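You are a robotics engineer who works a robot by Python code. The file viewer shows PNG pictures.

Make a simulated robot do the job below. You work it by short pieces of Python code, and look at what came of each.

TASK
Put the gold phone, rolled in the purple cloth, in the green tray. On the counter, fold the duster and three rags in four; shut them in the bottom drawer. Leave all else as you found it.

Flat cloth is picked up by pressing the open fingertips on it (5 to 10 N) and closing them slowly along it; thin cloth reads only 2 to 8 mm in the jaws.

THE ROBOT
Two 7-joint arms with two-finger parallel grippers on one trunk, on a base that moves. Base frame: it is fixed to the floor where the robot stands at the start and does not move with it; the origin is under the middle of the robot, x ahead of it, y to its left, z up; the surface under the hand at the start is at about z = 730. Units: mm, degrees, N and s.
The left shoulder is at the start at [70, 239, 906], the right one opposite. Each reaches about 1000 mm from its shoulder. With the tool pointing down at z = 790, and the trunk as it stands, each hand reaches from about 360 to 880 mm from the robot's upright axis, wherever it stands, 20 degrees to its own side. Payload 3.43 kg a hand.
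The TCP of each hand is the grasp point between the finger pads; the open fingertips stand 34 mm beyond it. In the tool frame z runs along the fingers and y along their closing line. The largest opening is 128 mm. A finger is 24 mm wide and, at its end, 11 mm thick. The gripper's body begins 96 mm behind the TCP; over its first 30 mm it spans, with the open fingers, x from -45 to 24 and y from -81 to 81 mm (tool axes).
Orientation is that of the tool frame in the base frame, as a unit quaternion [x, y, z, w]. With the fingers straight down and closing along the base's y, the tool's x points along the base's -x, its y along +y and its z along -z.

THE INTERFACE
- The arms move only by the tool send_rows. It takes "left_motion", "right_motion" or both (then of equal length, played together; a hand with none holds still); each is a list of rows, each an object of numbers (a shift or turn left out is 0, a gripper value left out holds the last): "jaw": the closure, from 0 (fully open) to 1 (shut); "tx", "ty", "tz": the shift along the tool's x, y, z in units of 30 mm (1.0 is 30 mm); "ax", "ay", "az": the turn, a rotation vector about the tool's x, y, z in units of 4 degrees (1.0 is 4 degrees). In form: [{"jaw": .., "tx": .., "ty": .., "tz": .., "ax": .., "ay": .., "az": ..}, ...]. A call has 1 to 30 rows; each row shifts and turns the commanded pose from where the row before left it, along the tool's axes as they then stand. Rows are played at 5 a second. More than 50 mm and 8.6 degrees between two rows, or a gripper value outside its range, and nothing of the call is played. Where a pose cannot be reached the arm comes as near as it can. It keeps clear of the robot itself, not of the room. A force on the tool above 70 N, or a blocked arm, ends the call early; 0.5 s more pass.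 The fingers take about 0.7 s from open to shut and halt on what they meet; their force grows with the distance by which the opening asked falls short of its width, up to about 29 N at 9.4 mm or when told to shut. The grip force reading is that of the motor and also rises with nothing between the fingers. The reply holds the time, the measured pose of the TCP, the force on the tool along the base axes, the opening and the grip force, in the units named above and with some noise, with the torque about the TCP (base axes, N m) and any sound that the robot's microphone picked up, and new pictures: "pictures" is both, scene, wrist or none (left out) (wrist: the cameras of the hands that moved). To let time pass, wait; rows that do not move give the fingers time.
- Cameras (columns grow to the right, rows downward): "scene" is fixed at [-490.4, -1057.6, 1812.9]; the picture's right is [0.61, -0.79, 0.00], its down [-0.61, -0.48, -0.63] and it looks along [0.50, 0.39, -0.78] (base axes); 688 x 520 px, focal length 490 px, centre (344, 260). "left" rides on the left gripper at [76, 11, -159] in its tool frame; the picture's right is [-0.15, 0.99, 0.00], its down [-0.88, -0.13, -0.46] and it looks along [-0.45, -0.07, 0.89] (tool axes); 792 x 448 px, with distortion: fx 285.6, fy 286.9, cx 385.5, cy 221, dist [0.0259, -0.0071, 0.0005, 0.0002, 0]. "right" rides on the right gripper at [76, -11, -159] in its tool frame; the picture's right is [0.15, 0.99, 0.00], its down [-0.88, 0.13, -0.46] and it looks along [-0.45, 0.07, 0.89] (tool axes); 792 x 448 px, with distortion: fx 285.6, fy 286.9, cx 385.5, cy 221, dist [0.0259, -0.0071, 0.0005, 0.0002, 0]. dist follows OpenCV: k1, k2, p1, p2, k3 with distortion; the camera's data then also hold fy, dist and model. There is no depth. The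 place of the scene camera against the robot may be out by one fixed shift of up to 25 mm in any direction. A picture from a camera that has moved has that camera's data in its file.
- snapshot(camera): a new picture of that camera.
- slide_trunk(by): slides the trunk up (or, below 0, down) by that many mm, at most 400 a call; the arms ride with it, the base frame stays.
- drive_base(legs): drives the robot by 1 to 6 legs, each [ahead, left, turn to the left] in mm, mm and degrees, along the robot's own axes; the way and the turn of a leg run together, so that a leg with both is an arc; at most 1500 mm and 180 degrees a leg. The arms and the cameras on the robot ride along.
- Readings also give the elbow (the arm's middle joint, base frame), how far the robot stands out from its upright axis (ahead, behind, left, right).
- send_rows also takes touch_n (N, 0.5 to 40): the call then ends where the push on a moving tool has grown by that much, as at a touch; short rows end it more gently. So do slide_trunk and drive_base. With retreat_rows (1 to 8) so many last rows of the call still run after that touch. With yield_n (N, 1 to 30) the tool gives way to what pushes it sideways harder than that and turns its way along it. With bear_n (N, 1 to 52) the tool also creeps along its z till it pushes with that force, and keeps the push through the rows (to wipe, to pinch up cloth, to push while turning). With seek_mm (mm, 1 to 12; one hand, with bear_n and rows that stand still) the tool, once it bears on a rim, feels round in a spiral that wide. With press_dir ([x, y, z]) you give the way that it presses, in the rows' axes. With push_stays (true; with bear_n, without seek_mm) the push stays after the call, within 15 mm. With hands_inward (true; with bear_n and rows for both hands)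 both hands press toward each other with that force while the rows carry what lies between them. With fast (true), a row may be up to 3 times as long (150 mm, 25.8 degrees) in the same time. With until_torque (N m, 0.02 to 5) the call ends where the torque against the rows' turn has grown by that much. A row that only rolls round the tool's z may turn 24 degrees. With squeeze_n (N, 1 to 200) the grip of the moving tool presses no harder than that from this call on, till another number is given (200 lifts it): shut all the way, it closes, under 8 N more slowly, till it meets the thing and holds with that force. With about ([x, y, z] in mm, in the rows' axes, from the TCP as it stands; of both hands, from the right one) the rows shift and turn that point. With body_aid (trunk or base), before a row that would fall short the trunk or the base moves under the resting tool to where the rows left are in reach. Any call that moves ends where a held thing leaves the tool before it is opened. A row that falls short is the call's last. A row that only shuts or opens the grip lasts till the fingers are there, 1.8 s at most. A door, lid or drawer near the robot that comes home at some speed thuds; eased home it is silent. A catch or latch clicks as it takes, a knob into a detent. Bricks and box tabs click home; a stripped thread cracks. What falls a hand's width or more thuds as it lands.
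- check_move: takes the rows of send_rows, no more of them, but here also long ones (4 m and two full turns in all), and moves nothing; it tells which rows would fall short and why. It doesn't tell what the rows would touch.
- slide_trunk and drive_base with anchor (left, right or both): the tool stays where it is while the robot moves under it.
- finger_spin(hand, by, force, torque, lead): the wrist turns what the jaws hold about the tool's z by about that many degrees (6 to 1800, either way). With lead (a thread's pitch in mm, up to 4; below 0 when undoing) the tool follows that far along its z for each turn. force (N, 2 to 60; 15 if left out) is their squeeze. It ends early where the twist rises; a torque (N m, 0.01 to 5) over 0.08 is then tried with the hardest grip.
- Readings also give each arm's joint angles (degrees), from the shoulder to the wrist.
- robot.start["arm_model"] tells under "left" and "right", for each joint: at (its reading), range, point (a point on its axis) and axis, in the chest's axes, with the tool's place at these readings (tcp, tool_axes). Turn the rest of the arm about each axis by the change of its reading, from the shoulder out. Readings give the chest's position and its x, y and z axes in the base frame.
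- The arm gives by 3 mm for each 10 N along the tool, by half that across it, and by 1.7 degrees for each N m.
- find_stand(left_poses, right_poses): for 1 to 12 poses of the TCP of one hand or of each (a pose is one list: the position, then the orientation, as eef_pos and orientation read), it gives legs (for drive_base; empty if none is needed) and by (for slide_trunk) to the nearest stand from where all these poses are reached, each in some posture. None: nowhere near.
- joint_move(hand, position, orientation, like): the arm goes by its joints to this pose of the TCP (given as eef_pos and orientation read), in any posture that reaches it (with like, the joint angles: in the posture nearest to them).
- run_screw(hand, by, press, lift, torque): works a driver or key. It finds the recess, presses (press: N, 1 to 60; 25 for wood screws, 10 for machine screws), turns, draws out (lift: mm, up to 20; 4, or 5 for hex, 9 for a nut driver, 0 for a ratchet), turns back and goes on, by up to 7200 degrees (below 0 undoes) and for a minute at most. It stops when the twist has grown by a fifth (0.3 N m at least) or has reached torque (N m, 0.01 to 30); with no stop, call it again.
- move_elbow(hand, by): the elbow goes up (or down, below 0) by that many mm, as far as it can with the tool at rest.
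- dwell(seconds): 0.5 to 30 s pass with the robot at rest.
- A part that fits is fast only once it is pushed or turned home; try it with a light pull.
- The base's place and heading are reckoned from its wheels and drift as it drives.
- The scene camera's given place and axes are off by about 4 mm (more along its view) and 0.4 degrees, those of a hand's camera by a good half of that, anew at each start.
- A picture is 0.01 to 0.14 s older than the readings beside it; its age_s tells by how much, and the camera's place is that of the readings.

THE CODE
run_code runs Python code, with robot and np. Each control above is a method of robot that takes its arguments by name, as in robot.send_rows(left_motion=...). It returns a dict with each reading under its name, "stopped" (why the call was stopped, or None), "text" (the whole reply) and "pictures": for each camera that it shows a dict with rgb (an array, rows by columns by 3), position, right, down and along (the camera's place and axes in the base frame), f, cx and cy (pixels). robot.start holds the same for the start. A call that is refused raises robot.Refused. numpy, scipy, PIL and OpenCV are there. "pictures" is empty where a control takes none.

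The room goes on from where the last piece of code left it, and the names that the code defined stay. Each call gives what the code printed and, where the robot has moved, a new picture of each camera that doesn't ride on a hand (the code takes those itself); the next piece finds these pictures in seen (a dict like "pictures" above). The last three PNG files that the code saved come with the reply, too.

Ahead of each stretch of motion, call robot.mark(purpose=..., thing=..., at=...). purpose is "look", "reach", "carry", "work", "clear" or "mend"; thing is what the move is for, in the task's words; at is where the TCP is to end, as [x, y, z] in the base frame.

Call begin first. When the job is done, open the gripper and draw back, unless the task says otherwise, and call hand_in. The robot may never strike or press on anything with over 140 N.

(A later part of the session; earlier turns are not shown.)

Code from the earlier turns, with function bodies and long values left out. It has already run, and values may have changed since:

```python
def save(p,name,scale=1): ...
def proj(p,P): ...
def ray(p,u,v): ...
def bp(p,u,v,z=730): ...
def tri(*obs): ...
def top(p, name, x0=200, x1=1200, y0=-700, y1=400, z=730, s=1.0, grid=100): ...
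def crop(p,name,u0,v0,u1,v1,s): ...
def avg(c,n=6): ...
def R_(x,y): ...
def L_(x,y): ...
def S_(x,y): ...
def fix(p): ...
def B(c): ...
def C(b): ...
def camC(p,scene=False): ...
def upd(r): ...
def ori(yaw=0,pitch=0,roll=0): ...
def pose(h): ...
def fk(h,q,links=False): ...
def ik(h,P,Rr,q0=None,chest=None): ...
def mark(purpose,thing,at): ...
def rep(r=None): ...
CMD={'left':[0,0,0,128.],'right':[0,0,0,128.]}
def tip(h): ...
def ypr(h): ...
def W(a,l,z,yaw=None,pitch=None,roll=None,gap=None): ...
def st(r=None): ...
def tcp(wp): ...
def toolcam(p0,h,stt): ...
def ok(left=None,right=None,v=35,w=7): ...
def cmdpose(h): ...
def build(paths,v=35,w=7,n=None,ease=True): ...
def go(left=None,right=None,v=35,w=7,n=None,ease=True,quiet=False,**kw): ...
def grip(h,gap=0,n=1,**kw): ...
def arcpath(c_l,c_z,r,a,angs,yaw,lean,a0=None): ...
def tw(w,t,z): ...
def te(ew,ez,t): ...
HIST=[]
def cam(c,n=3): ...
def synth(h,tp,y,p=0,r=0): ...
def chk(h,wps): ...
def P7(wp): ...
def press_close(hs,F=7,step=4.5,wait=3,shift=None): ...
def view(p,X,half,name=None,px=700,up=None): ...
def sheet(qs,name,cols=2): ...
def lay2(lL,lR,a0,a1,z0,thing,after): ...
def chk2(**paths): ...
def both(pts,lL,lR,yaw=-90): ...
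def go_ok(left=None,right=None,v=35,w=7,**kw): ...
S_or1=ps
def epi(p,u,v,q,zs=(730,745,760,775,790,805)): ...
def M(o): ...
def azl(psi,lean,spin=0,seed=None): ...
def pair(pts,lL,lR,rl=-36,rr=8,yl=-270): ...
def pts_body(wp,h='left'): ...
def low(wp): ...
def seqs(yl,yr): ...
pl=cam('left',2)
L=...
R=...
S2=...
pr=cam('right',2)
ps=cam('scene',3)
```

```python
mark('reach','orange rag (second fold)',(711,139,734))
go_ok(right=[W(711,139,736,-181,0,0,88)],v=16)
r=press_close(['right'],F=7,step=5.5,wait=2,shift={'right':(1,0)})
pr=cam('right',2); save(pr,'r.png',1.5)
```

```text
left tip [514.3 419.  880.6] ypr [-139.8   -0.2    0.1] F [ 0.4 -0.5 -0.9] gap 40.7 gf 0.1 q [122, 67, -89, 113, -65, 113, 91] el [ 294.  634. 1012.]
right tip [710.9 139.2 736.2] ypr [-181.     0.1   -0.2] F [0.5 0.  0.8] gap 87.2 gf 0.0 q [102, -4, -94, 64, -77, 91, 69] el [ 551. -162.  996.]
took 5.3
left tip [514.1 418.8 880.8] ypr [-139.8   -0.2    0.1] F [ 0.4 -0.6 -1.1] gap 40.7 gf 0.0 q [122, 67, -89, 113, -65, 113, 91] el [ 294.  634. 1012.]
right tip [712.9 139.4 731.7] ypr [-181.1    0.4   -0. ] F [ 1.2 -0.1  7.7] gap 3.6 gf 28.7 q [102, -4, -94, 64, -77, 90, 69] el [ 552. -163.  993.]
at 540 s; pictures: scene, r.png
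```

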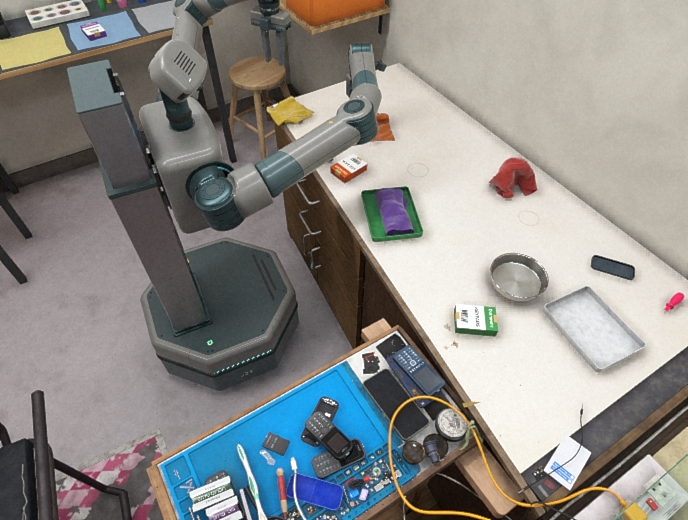

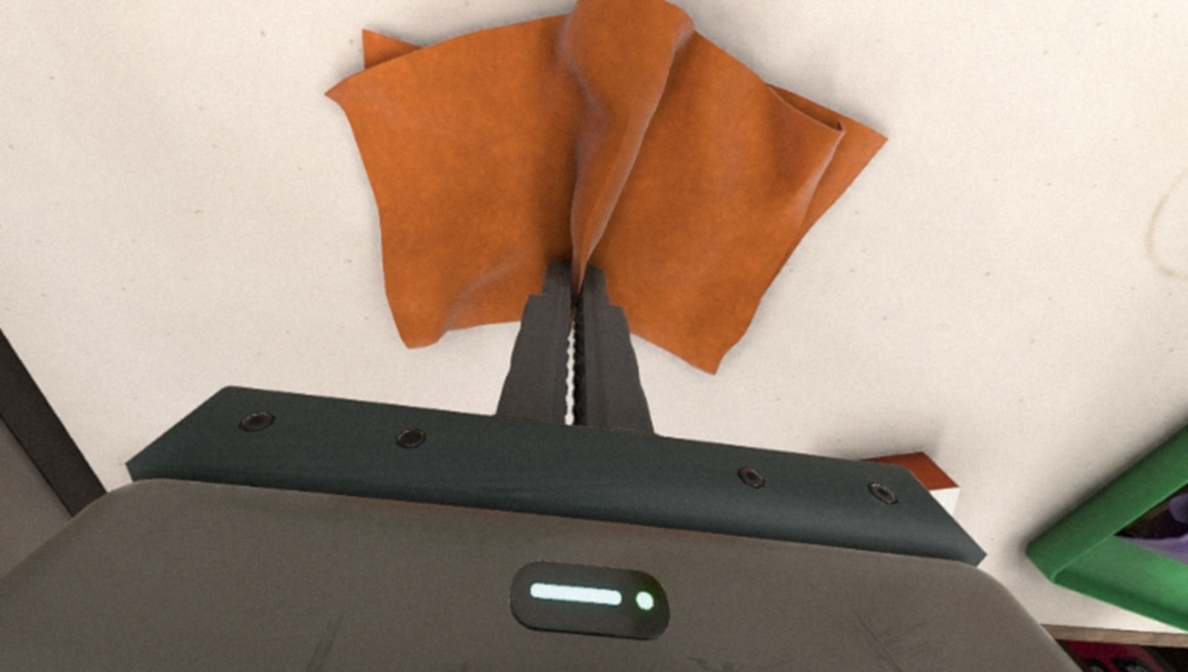

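```python
mark('work','orange rag (second fold)',(690,137,840))
R=[W(713,139,770,-181,4,0,0),W(708,139,818,-175,6,0,0),W(685,138,842,-140,8,3,0)]
go_ok(right=R,v=22)
pr=cam('right',2); ps=cam('scene',3); pl=cam('left',2)
save(pr,'r.png',1.5); view(ps,(720,160,790),170,'s.png'); save(pl,'l.png',1.5)
```

```text
left tip [513.9 418.8 880. ] ypr [-139.8   -0.2    0.1] F [ 0.3 -0.6 -0.7] gap 40.7 gf 0.0 q [122, 67, -89, 113, -65, 113, 91] el [ 294.  634. 1012.]
right tip [685.8 137.6 843.1] ypr [-139.9    7.7    2.9] F [ 0.5 -0.8  0.5] gap 3.5 gf 28.7 q [110, 0, -87, 74, -78, 93, 36] el [ 538. -193. 1055.]
at 544 s; pictures: scene, r.png, s.png, l.png
```

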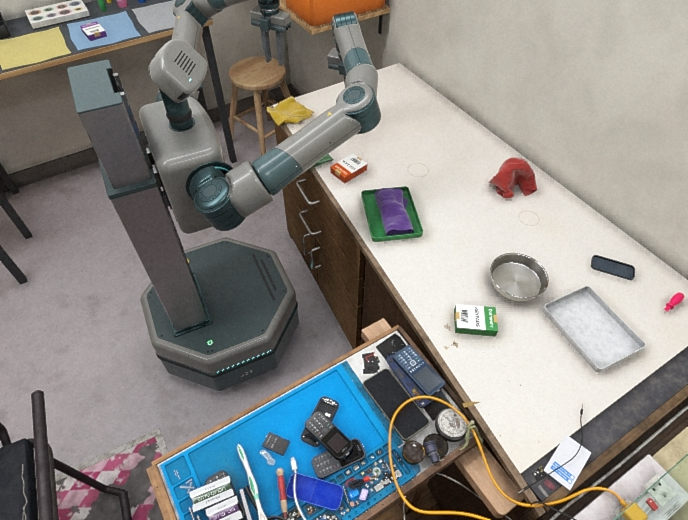

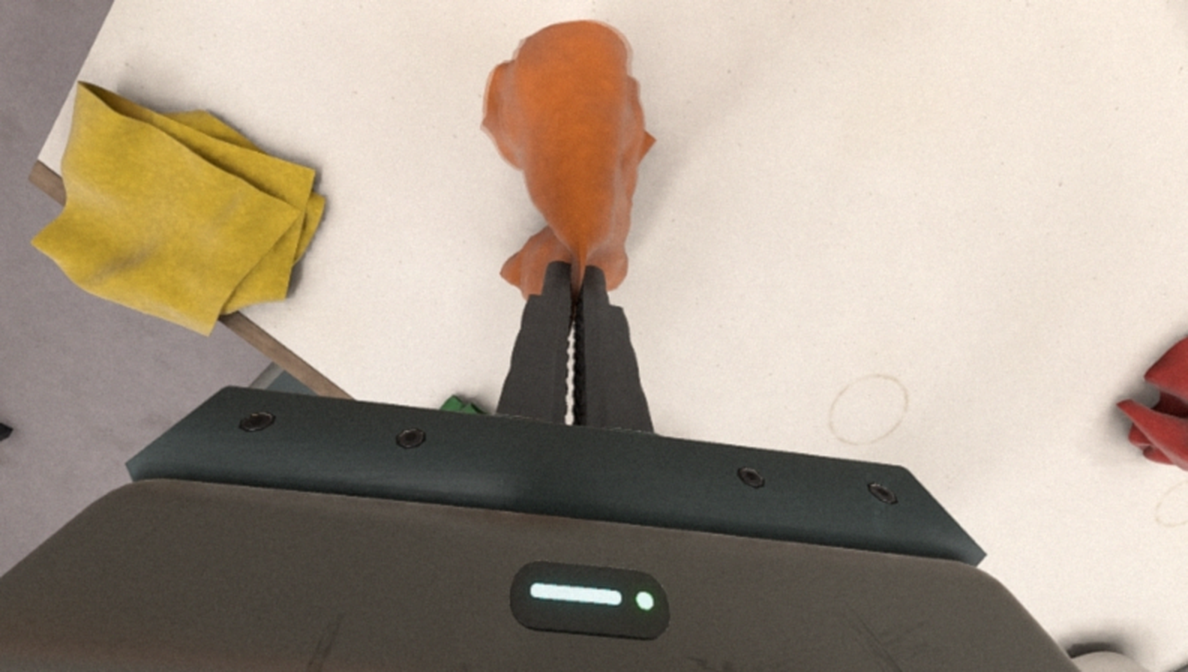

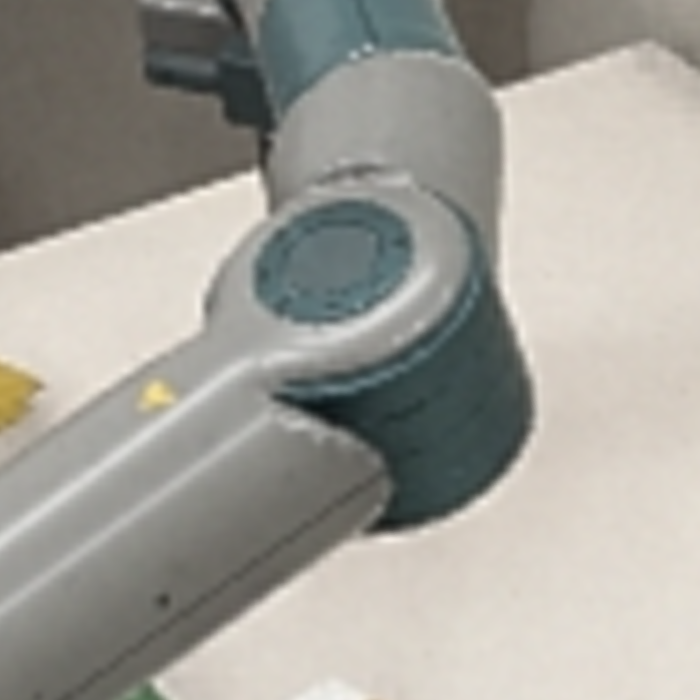

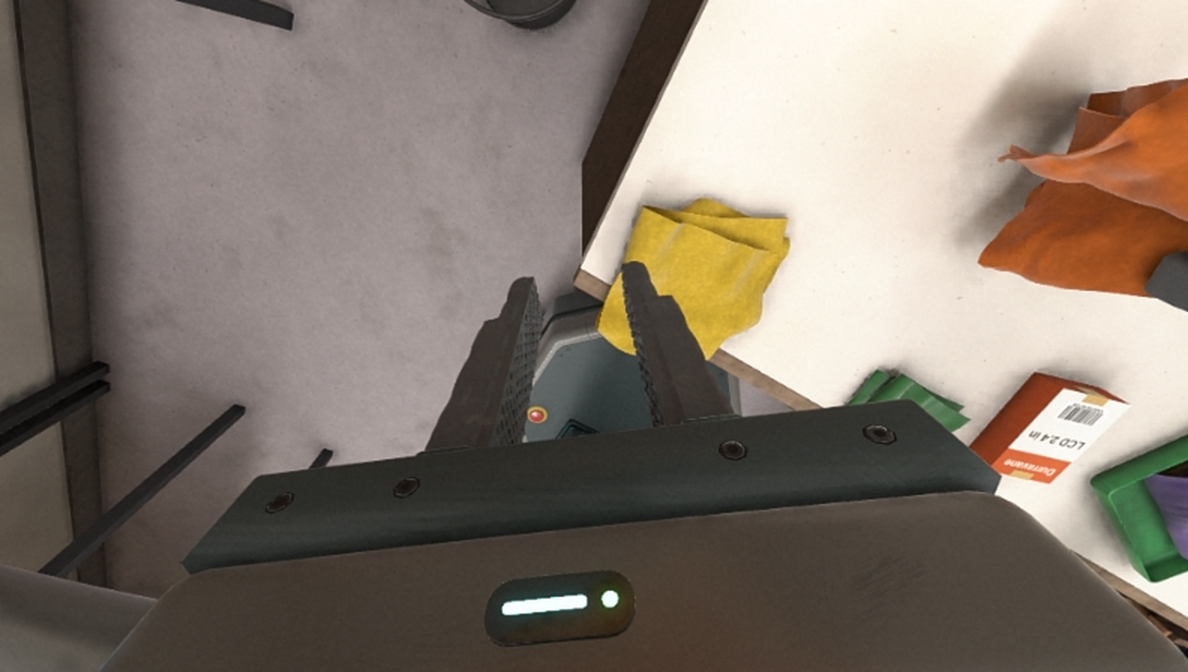

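```python
pl=cam('left',2); pr=cam('right',1)
view(pl,(720,175,800),130,'l.png',px=900); crop(pr,'r.png',290,0,470,220,4)
print(tri((pl,668,105),(pr,321,83)), tri((pl,652,174.5),(pr,333.5,182)))
```

```text
(array([699. , 221.7, 782.1]), [4.07254400030422, 4.017969417837788]) (array([648.9, 158.5, 767.4]), [1.1991596486742533, 1.2651714199456991])
at 544 s; pictures: l.png, r.png
```

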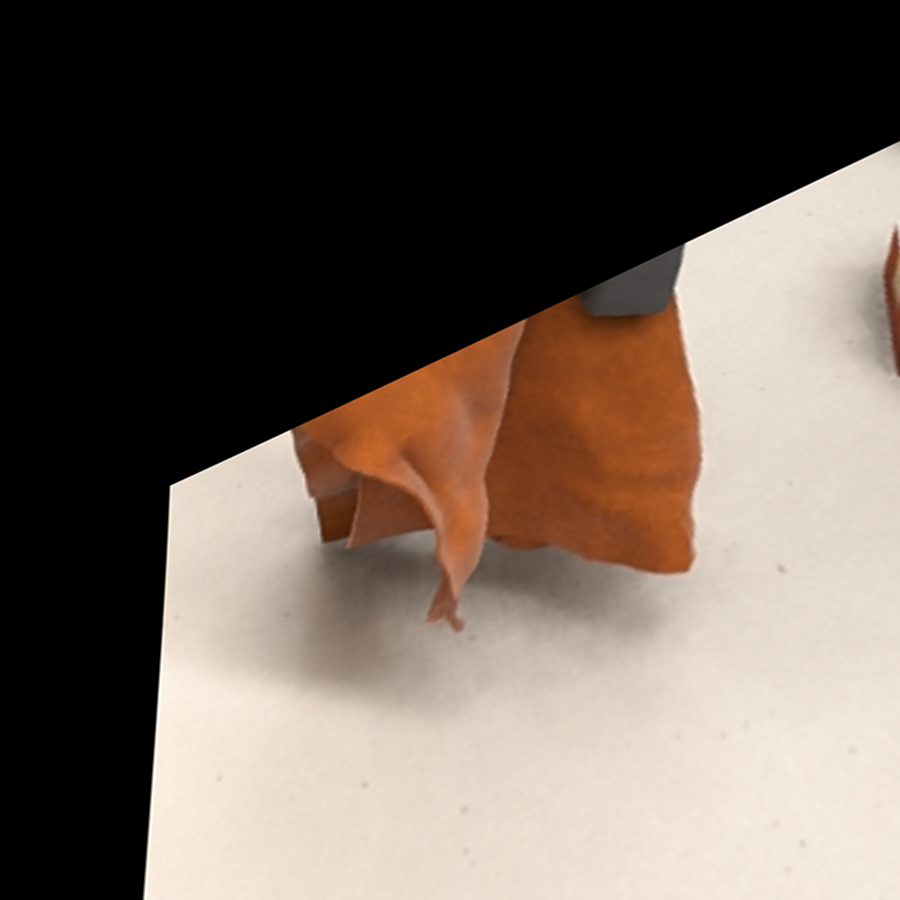

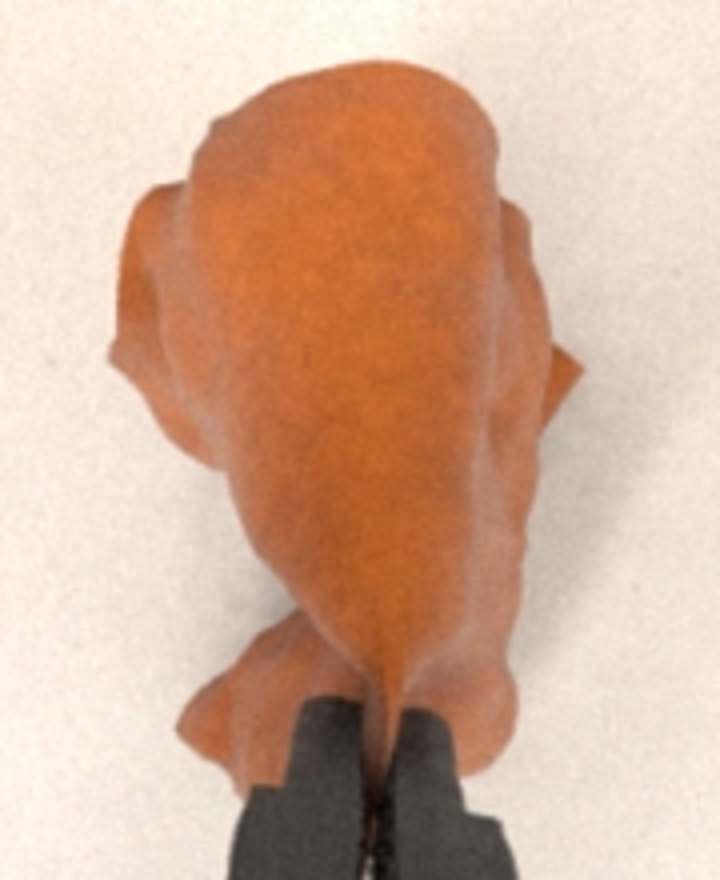

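```python
mark('carry','orange rag (folded in four)',(476,136,743))
R=[W(660,136,836,-102,20,0,0),W(625,136,818,-90,32,0,0),W(575,136,796,-90,41,0,0),W(520,136,764,-90,45,0,0),W(480,136,743,-90,45,0,0)]
go_ok(right=R,v=22)
pr=cam('right',2); ps=cam('scene',3); pl=cam('left',2)
view(pl,(530,190,745),130,'l.png',px=900); top(pr,'t.png',420,660,60,300,738,3,20); view(ps,(530,190,750),170,'s.png')
```

```text
left tip [514.  418.8 879.9] ypr [-139.8   -0.3    0.2] F [ 0.2 -0.4 -0.7] gap 40.7 gf 0.1 q [122, 67, -89, 113, -65, 113, 91] el [ 295.  633. 1012.]
right tip [480.1 135.1 742.3] ypr [-89.7  45.2   0.2] F [-1.3 -1.7  1.8] gap 3.6 gf 29.3 q [118, -15, -99, 130, -105, 97, 56] el [ 493.  -81. 1095.]
at 548 s; pictures: scene, l.png, t.png, s.png
```

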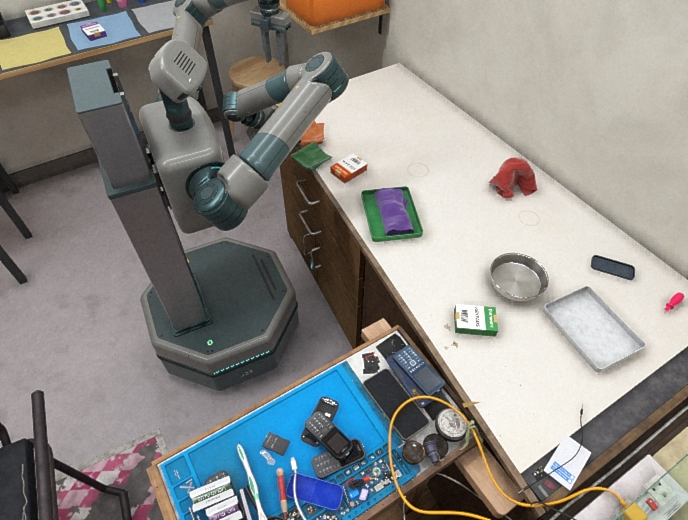

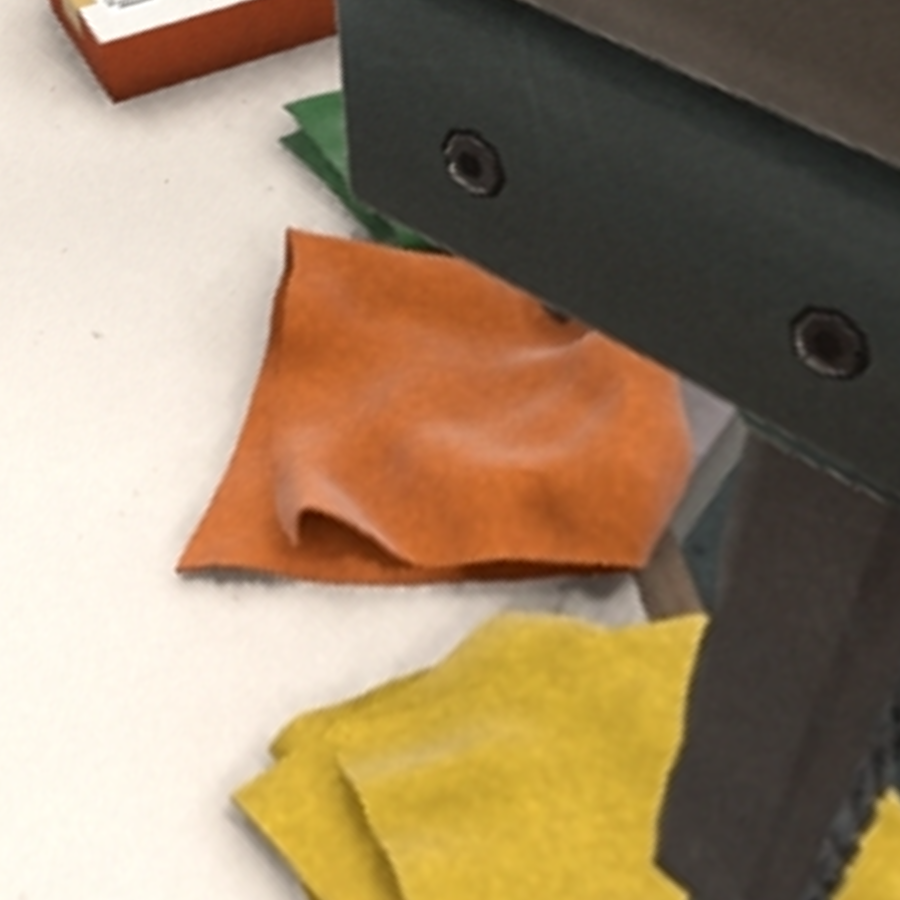

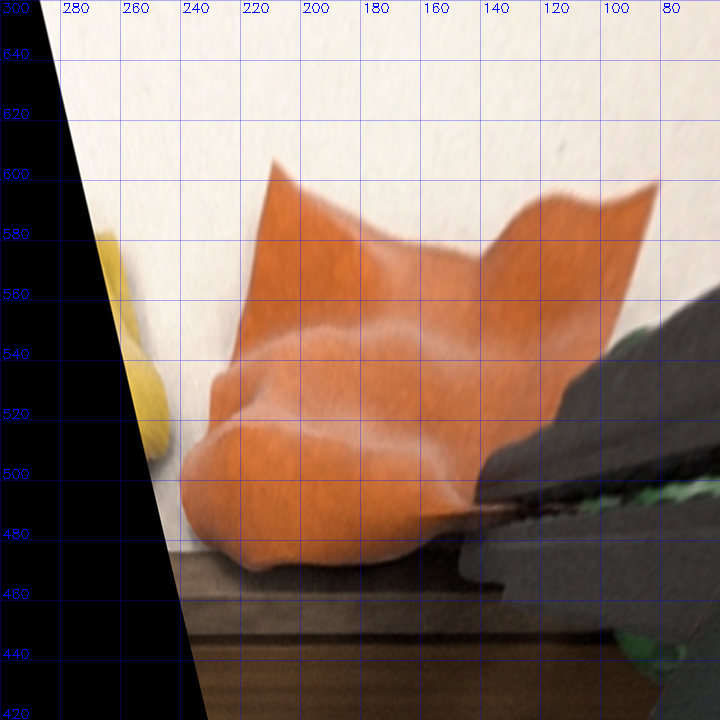

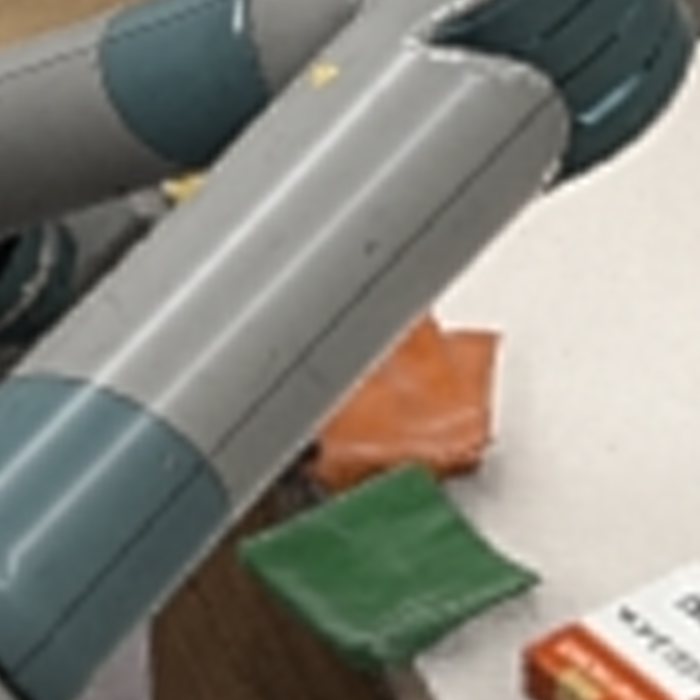

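```python
ps=cam('scene',6)
top(ps,'t.png',400,680,-140,300,738,2.2,20); top(S_or1,'t0.png',400,680,-140,300,738,2.2,20)
save(pr,'r.png',1.5)
```

```text
at 548 s; pictures: t.png, t0.png, r.png
```

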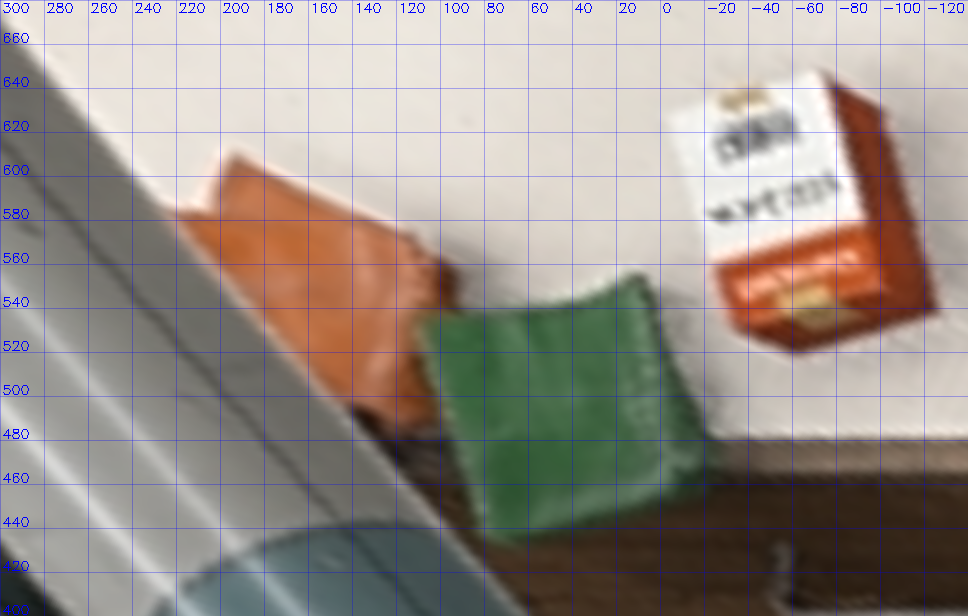

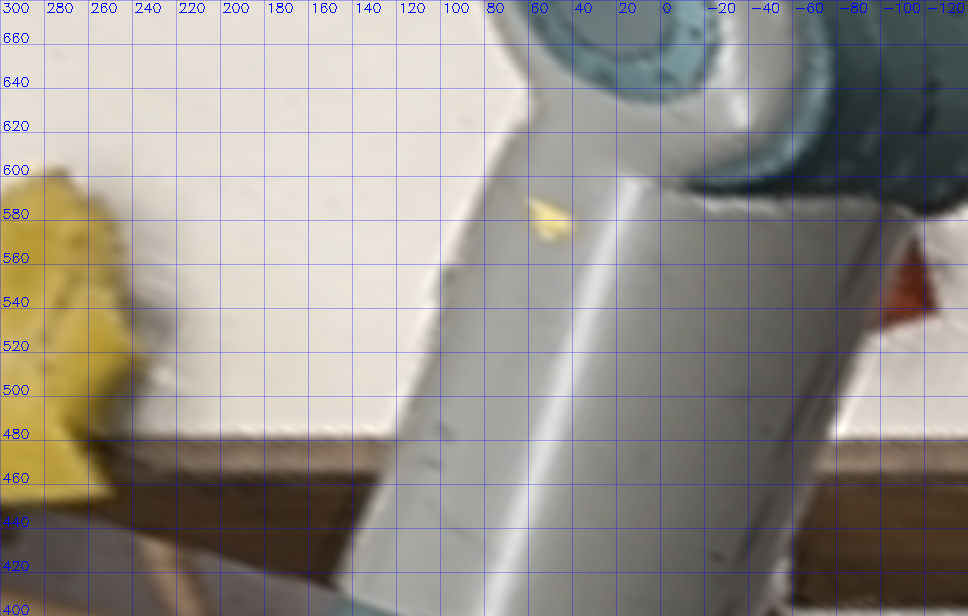

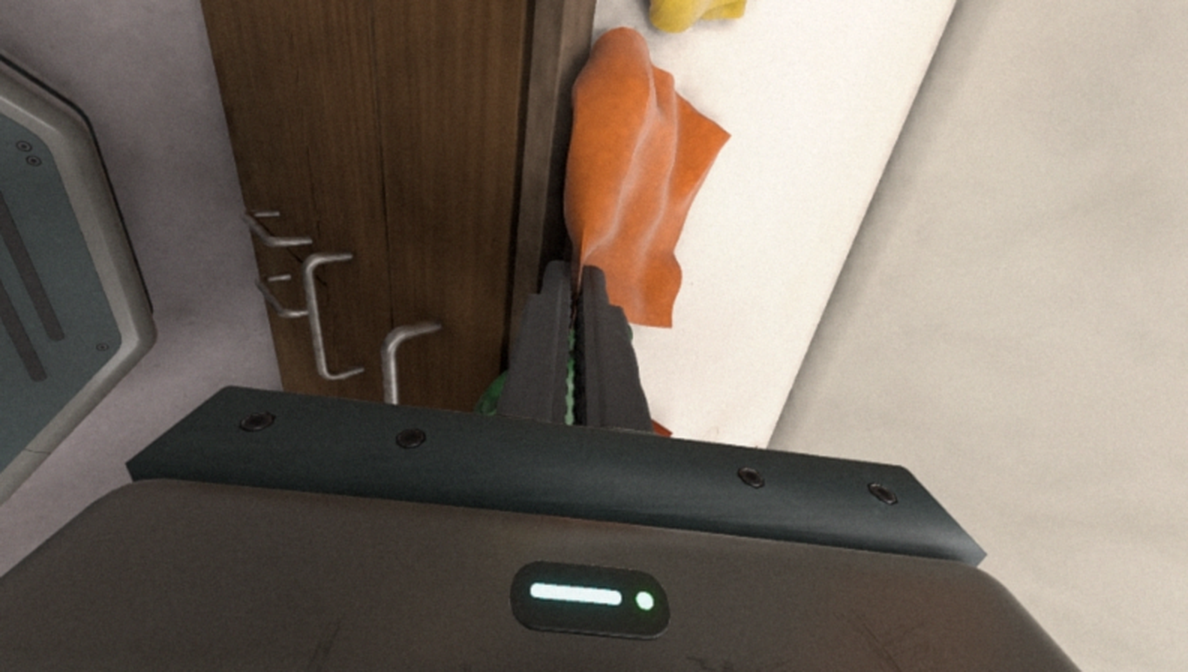

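```python
CMD['right'][3]=3.6
mark('clear','orange rag (folded in four)',(560,90,870))
R=[W(479,137,743,-90,45,0,18),W(465,138,753,-90,39,0,18),W(450,138,766,-90,31,0,18),W(440,138,788,-90,20,0,18),W(480,125,840,-90,8,0,25),W(545,95,880,-85,5,0,30)]
go_ok(right=R,v=22)
pr=cam('right',2); ps=cam('scene',3); pl=cam('left',2)
view(pl,(530,190,745),130,'l.png',px=900); top(pr,'t.png',420,660,-60,300,740,2.5,20); view(ps,(1010,-340,760),130,'s.png')
```

```text
left tip [514.  418.8 879.8] ypr [-139.8   -0.2    0.1] F [-0.2 -0.3 -0.4] gap 40.7 gf 0.0 q [122, 67, -89, 113, -65, 112, 91] el [ 294.  634. 1012.]
right tip [545.2  95.7 879.4] ypr [-85.    4.7  -0. ] F [ 0.2 -0.   0.6] gap 29.6 gf 0.1 q [115, 6, -81, 98, -69, 98, 0] el [ 524. -239. 1092.]
at 551 s; pictures: scene, l.png, t.png, s.png
```

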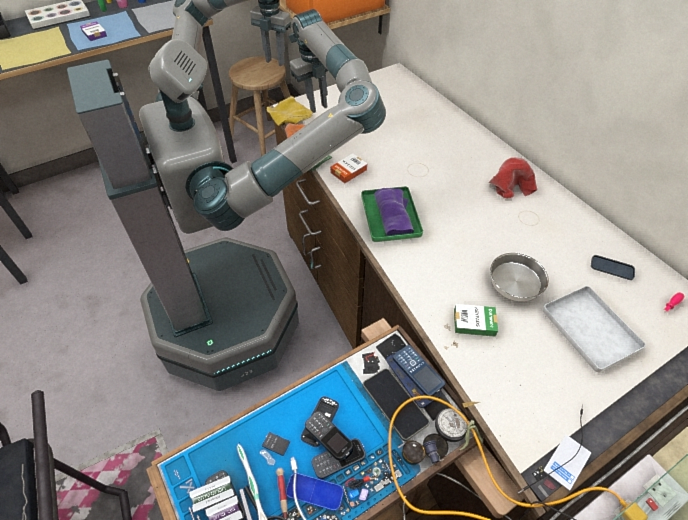

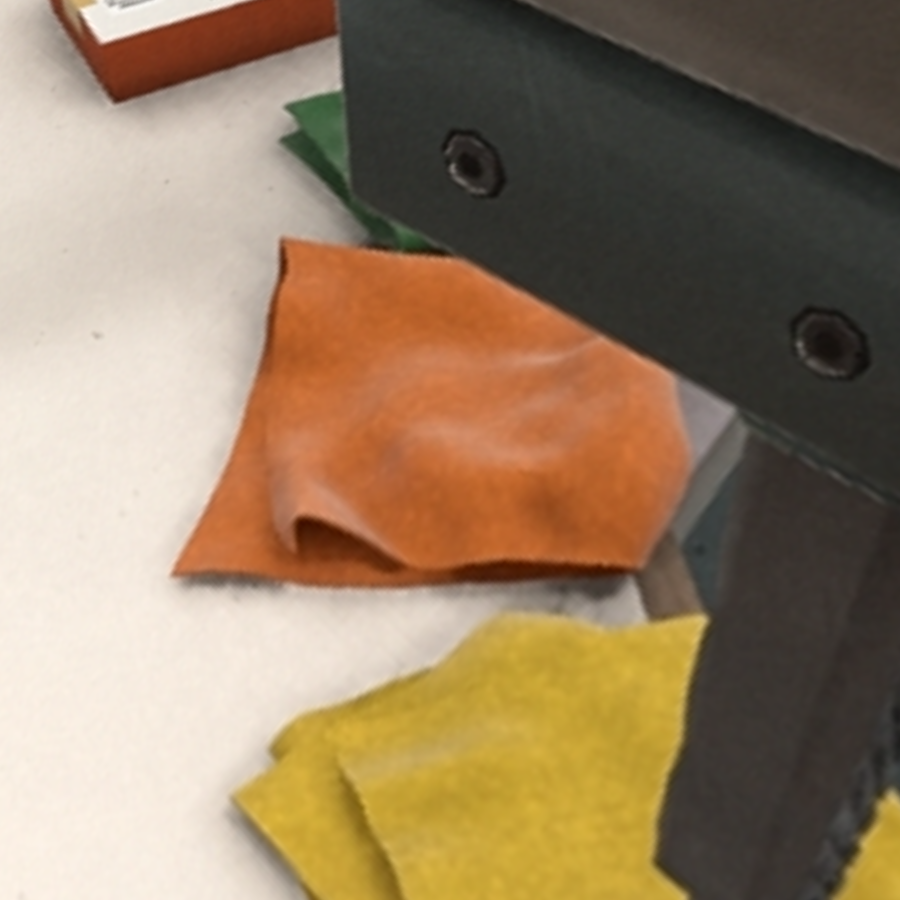

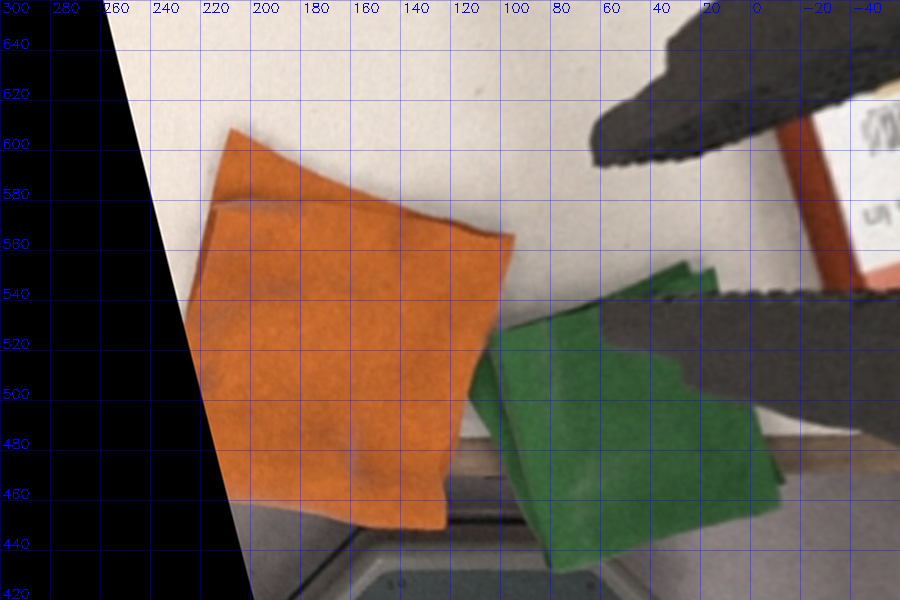

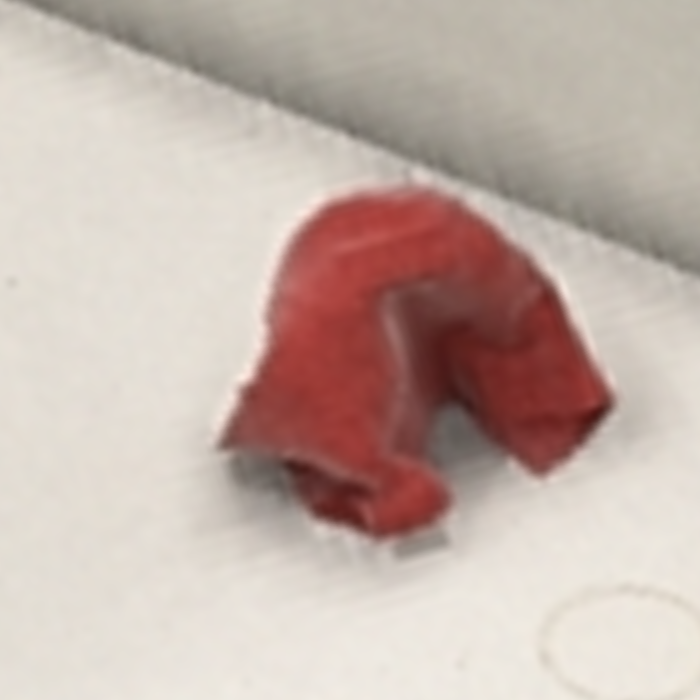

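```python
print(len(HIST), type(HIST[-1]))
X=np.array([1000,-320,760.])
cands=[]
for i in range(len(HIST)-110,len(HIST)):
    p=HIST[i]; p=p[1] if isinstance(p,tuple) else p
    d=X-p['position']; dist=np.linalg.norm(d)
    if dist>800 or d@p['along']<=0: continue
    u,v=proj(p,X)
    if 20<u<770 and 10<v<260: cands.append(i); print(i,np.round(p['position']),round(dist),np.round([u,v]))
```

```text
164 <class 'dict'>
88 [ 735. -137. 1007.] 406 [223. 155.]
91 [ 735. -137. 1007.] 406 [223. 155.]
92 [ 786. -134.  872.] 305 [126. 219.]
93 [ 789. -134.  869.] 302 [122. 219.]
95 [ 646.   30. 1196.] 662 [181.  85.]
96 [ 646.   30. 1196.] 662 [181.  85.]
99 [ 646.   30. 1196.] 662 [181.  85.]
102 [ 616.  -30. 1204.] 655 [225. 101.]
104 [ 616.  -30. 1204.] 655 [225. 101.]
105 [ 735.  254. 1199.] 769 [419. 225.]
108 [ 735.  254. 1199.] 769 [419. 225.]
111 [ 774.  179. 1261.] 742 [541. 142.]
114 [ 683.  191. 1243.] 771 [276.  67.]
117 [ 683.  191. 1243.] 771 [276.  67.]
119 [ 683.  191. 1243.] 771 [276.  67.]
at 551 s; pictures: none, as the robot has not moved
```

```python
view(HIST[91],(1000,-320,760),110,'a.png',px=800); view(HIST[92],(1000,-320,760),110,'b.png',px=800); view(HIST[111],(1000,-320,760),110,'c.png',px=800)
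```

```text
at 551 s; pictures: a.png, b.png, c.png
```

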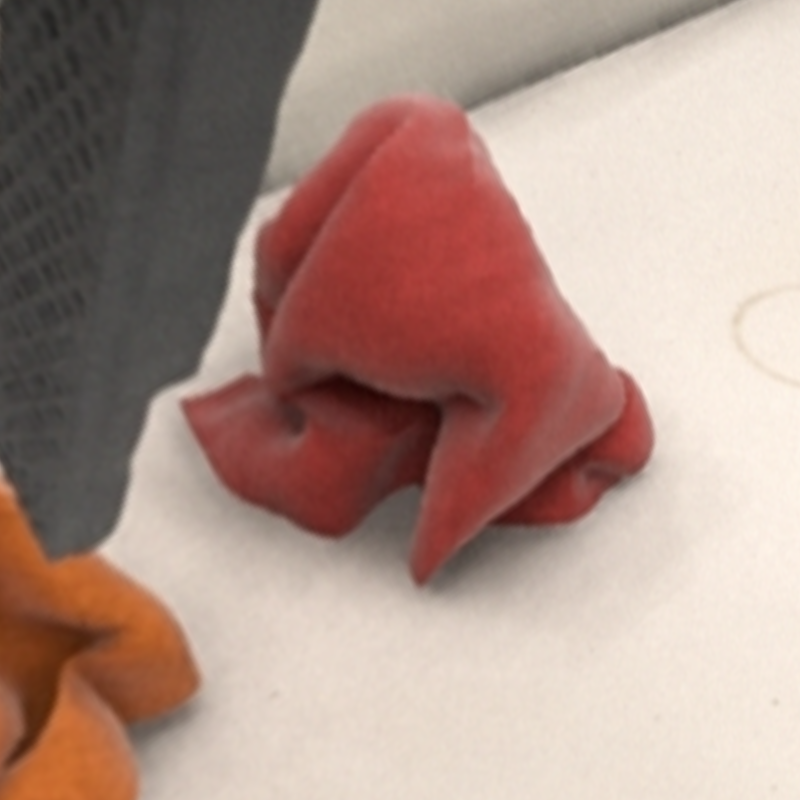

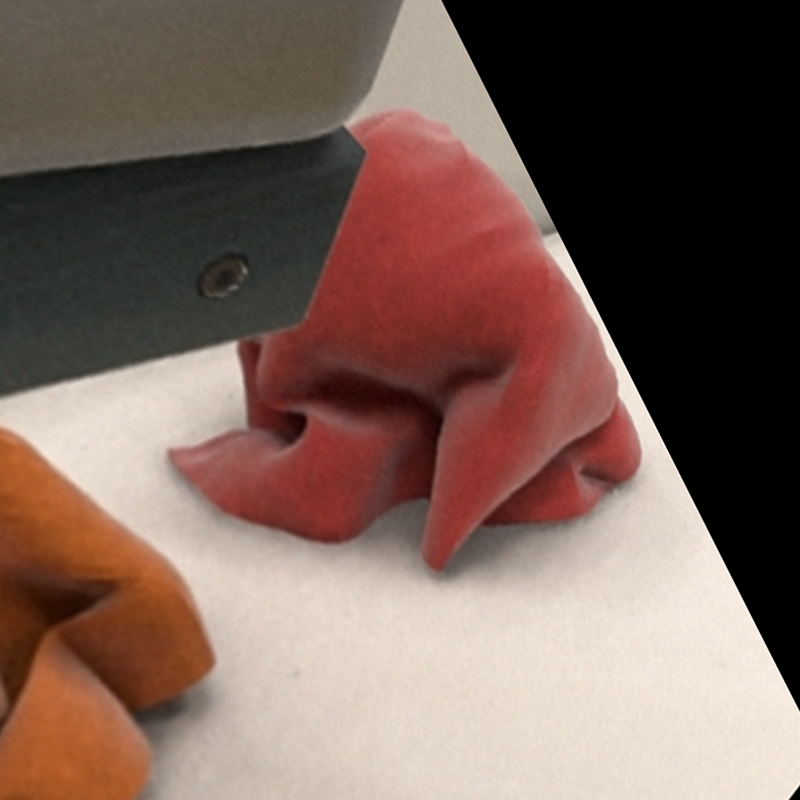

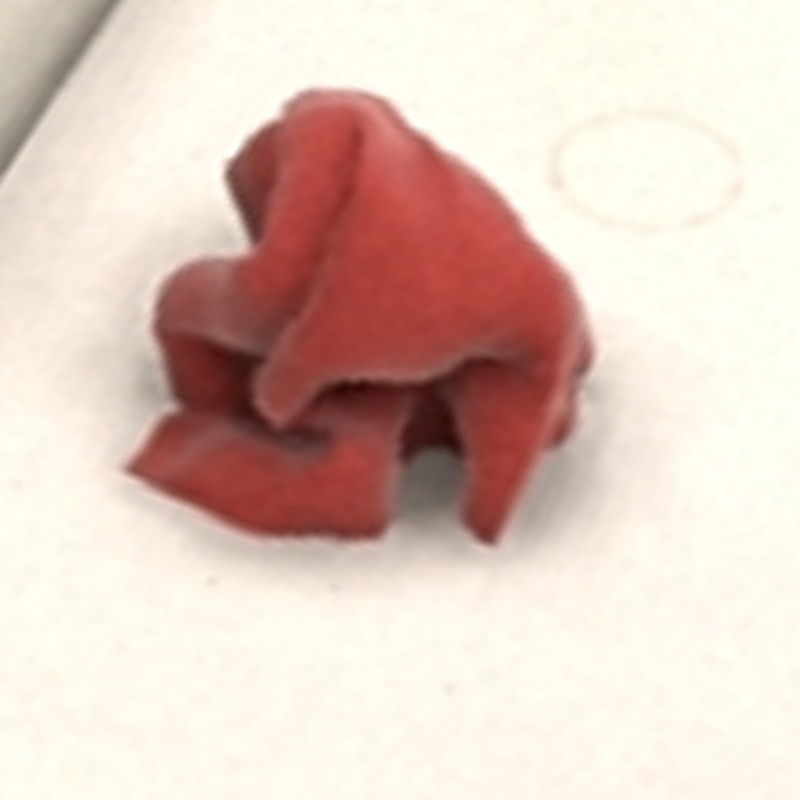

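```python
crop(HIST[91],'a.png',150,95,290,225,7); crop(HIST[92],'b.png',30,130,200,320,5); crop(HIST[111],'c.png',505,95,595,175,10)
```

```text
at 551 s; pictures: a.png, b.png, c.png
```

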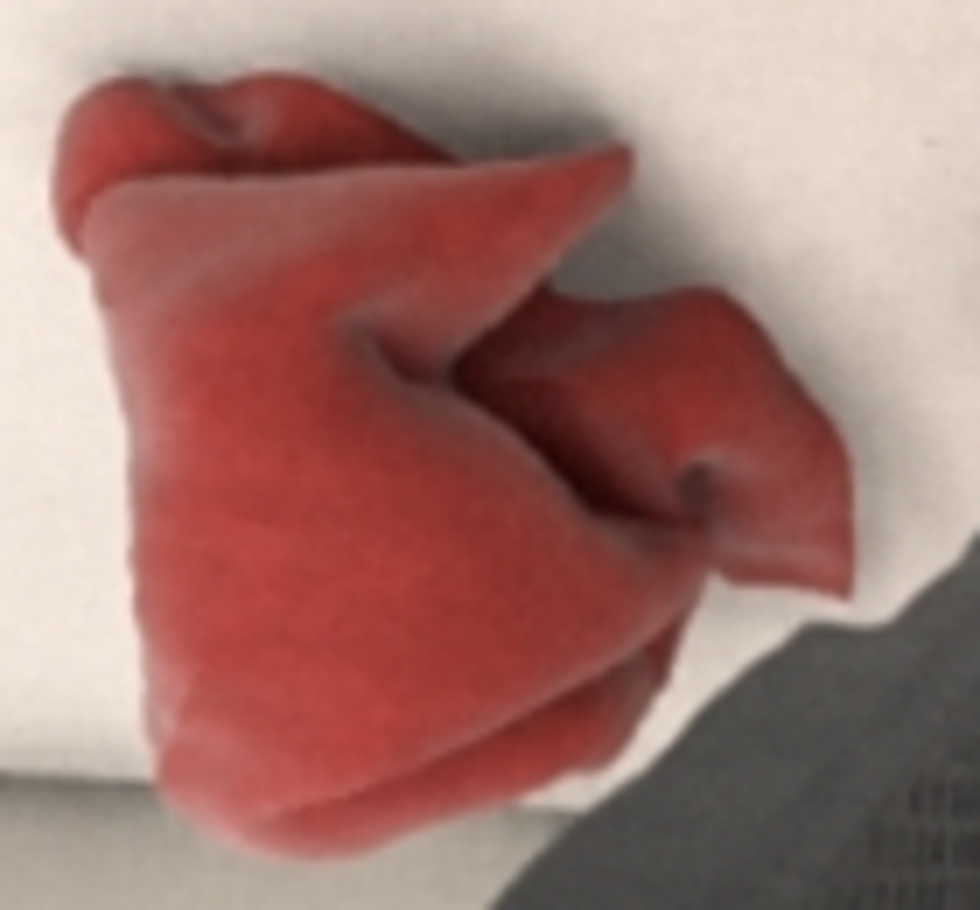

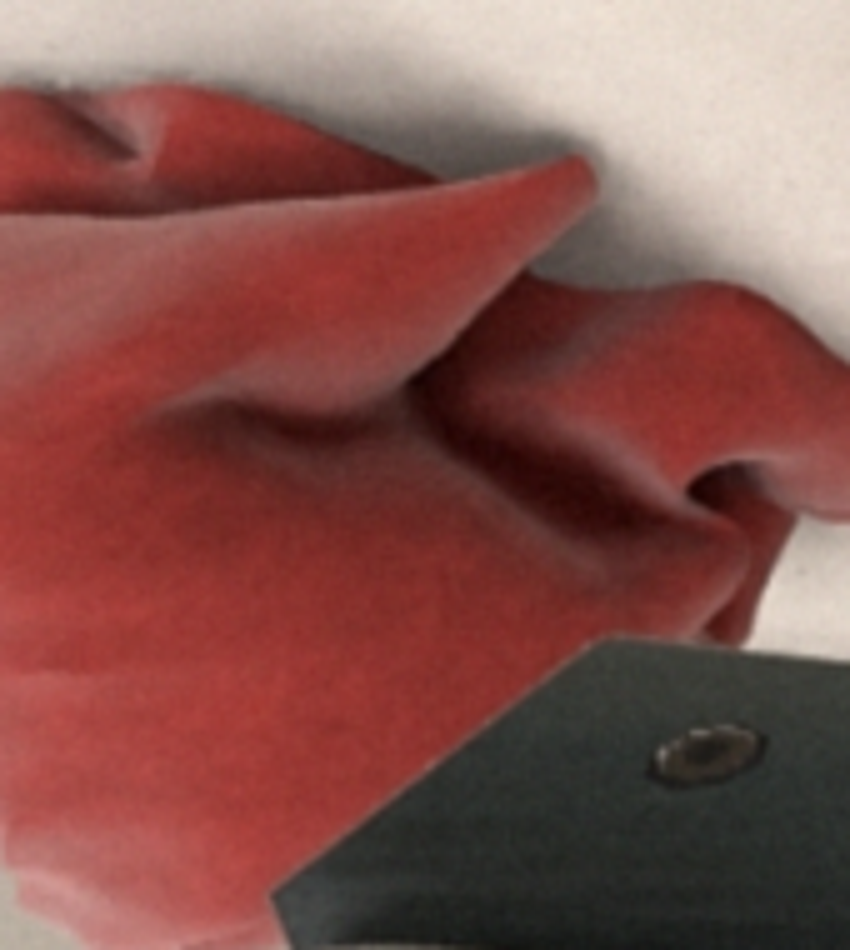

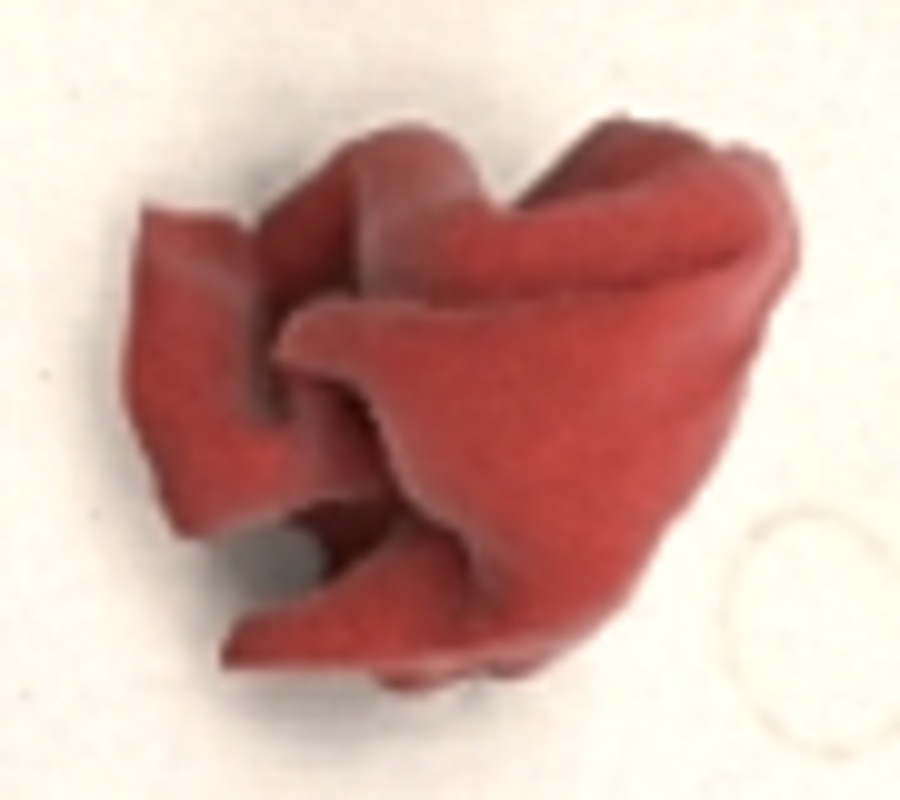

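```python
A_,C_=HIST[91],HIST[111]
print('Q',tri((A_,271.4,180.3),(C_,519.3,115.7)))
print('e1',tri((A_,271.1,160.7),(C_,517.5,134)))
print('e2',tri((A_,251.4,136.4),(C_,523.5,148.7)))
print('e3',tri((A_,252.9,177.9),(C_,529.3,116.8)))
print('P',tri((A_,240,116),(C_,527.3,161.5)), tri((A_,240,116),(HIST[92],146,161.5)))
print('nose',tri((A_,251,172),(C_,532.7,130.5)))
print('dimple',tri((A_,249.5,162),(C_,532,137.5)))
for q in [(1045,-245,745)]:
    print(chk2(left=[W(515,420,880,-140,0,0,40)]*2,right=[W(850,-150,860,-30,30,0,40),W(1040,-250,740,-20,45,-10,30)]))
```

```text
Q (array([1067.1, -285.1,  734.7]), [1.5979424470779309, 1.1401469227440848])
e1 (array([1022.2, -275.2,  738.5]), [1.439830565934182, 0.9384865707732579])
e2 (array([ 992.6, -295.7,  731.1]), [1.7397701570016852, 1.0525106897809655])
e3 (array([1067.1, -311.4,  735.4]), [1.7890080937636124, 1.2556271671268089])
P (array([ 961.5, -299.6,  735.4]), [2.495089778769067, 1.4092121016130892]) (array([ 962. , -299.3,  731.2]), [0.09962473324525477, 0.08542521586676931])
nose (array([1022. , -293.1,  763. ]), [1.6815899867582418, 1.0841470402831392])
dimple (array([1007. , -292.1,  760.7]), [2.010829924399605, 1.2629367304320953])
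every row is in reach
at 551 s; pictures: scene
```

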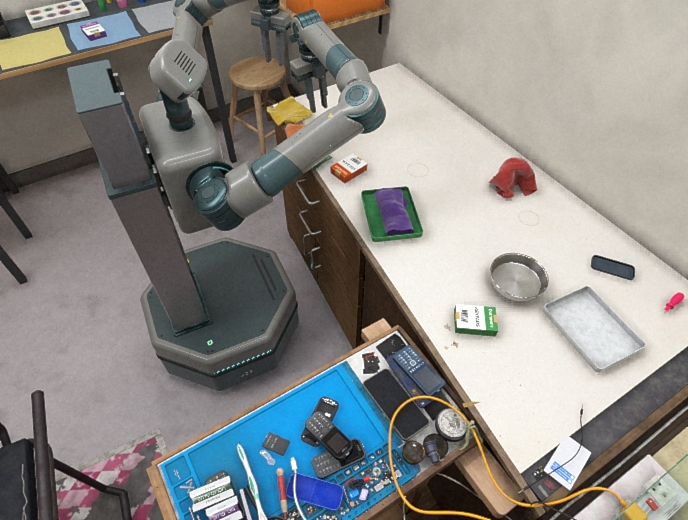

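```python
o=azl(-52,42); print(o)
R=[W(720,-80,890,-70,15,-12,34),W(880,-225,835,*azl(-52,36),34),W(935,-280,780,*o,34)]
mark('reach','red rag',(965,-316,740))
go_ok(right=R,v=40)
pr=cam('right',2); P_r1=pr
crop(pr,'r.png',270,70,520,290,4); top(pr,'t.png',920,1080,-400,-240,735,5,10)
```

```text
(np.float64(-59.86), np.float64(24.33), np.float64(-35.36))
left tip [513.9 418.8 880. ] ypr [-139.8   -0.2    0.1] F [-0.2 -0.5 -0.2] gap 40.7 gf 0.0 q [122, 67, -89, 113, -65, 113, 91] el [ 293.  635. 1011.]
right tip [ 934.2 -281.   781.8] ypr [-60.   24.3 -35.4] F [ 0.2 -0.4  1.7] gap 32.6 gf 0.1 q [107, 18, -114, 61, -109, 85, -84] el [ 540. -327. 1017.]
at 555 s; pictures: scene, r.png, t.png
```

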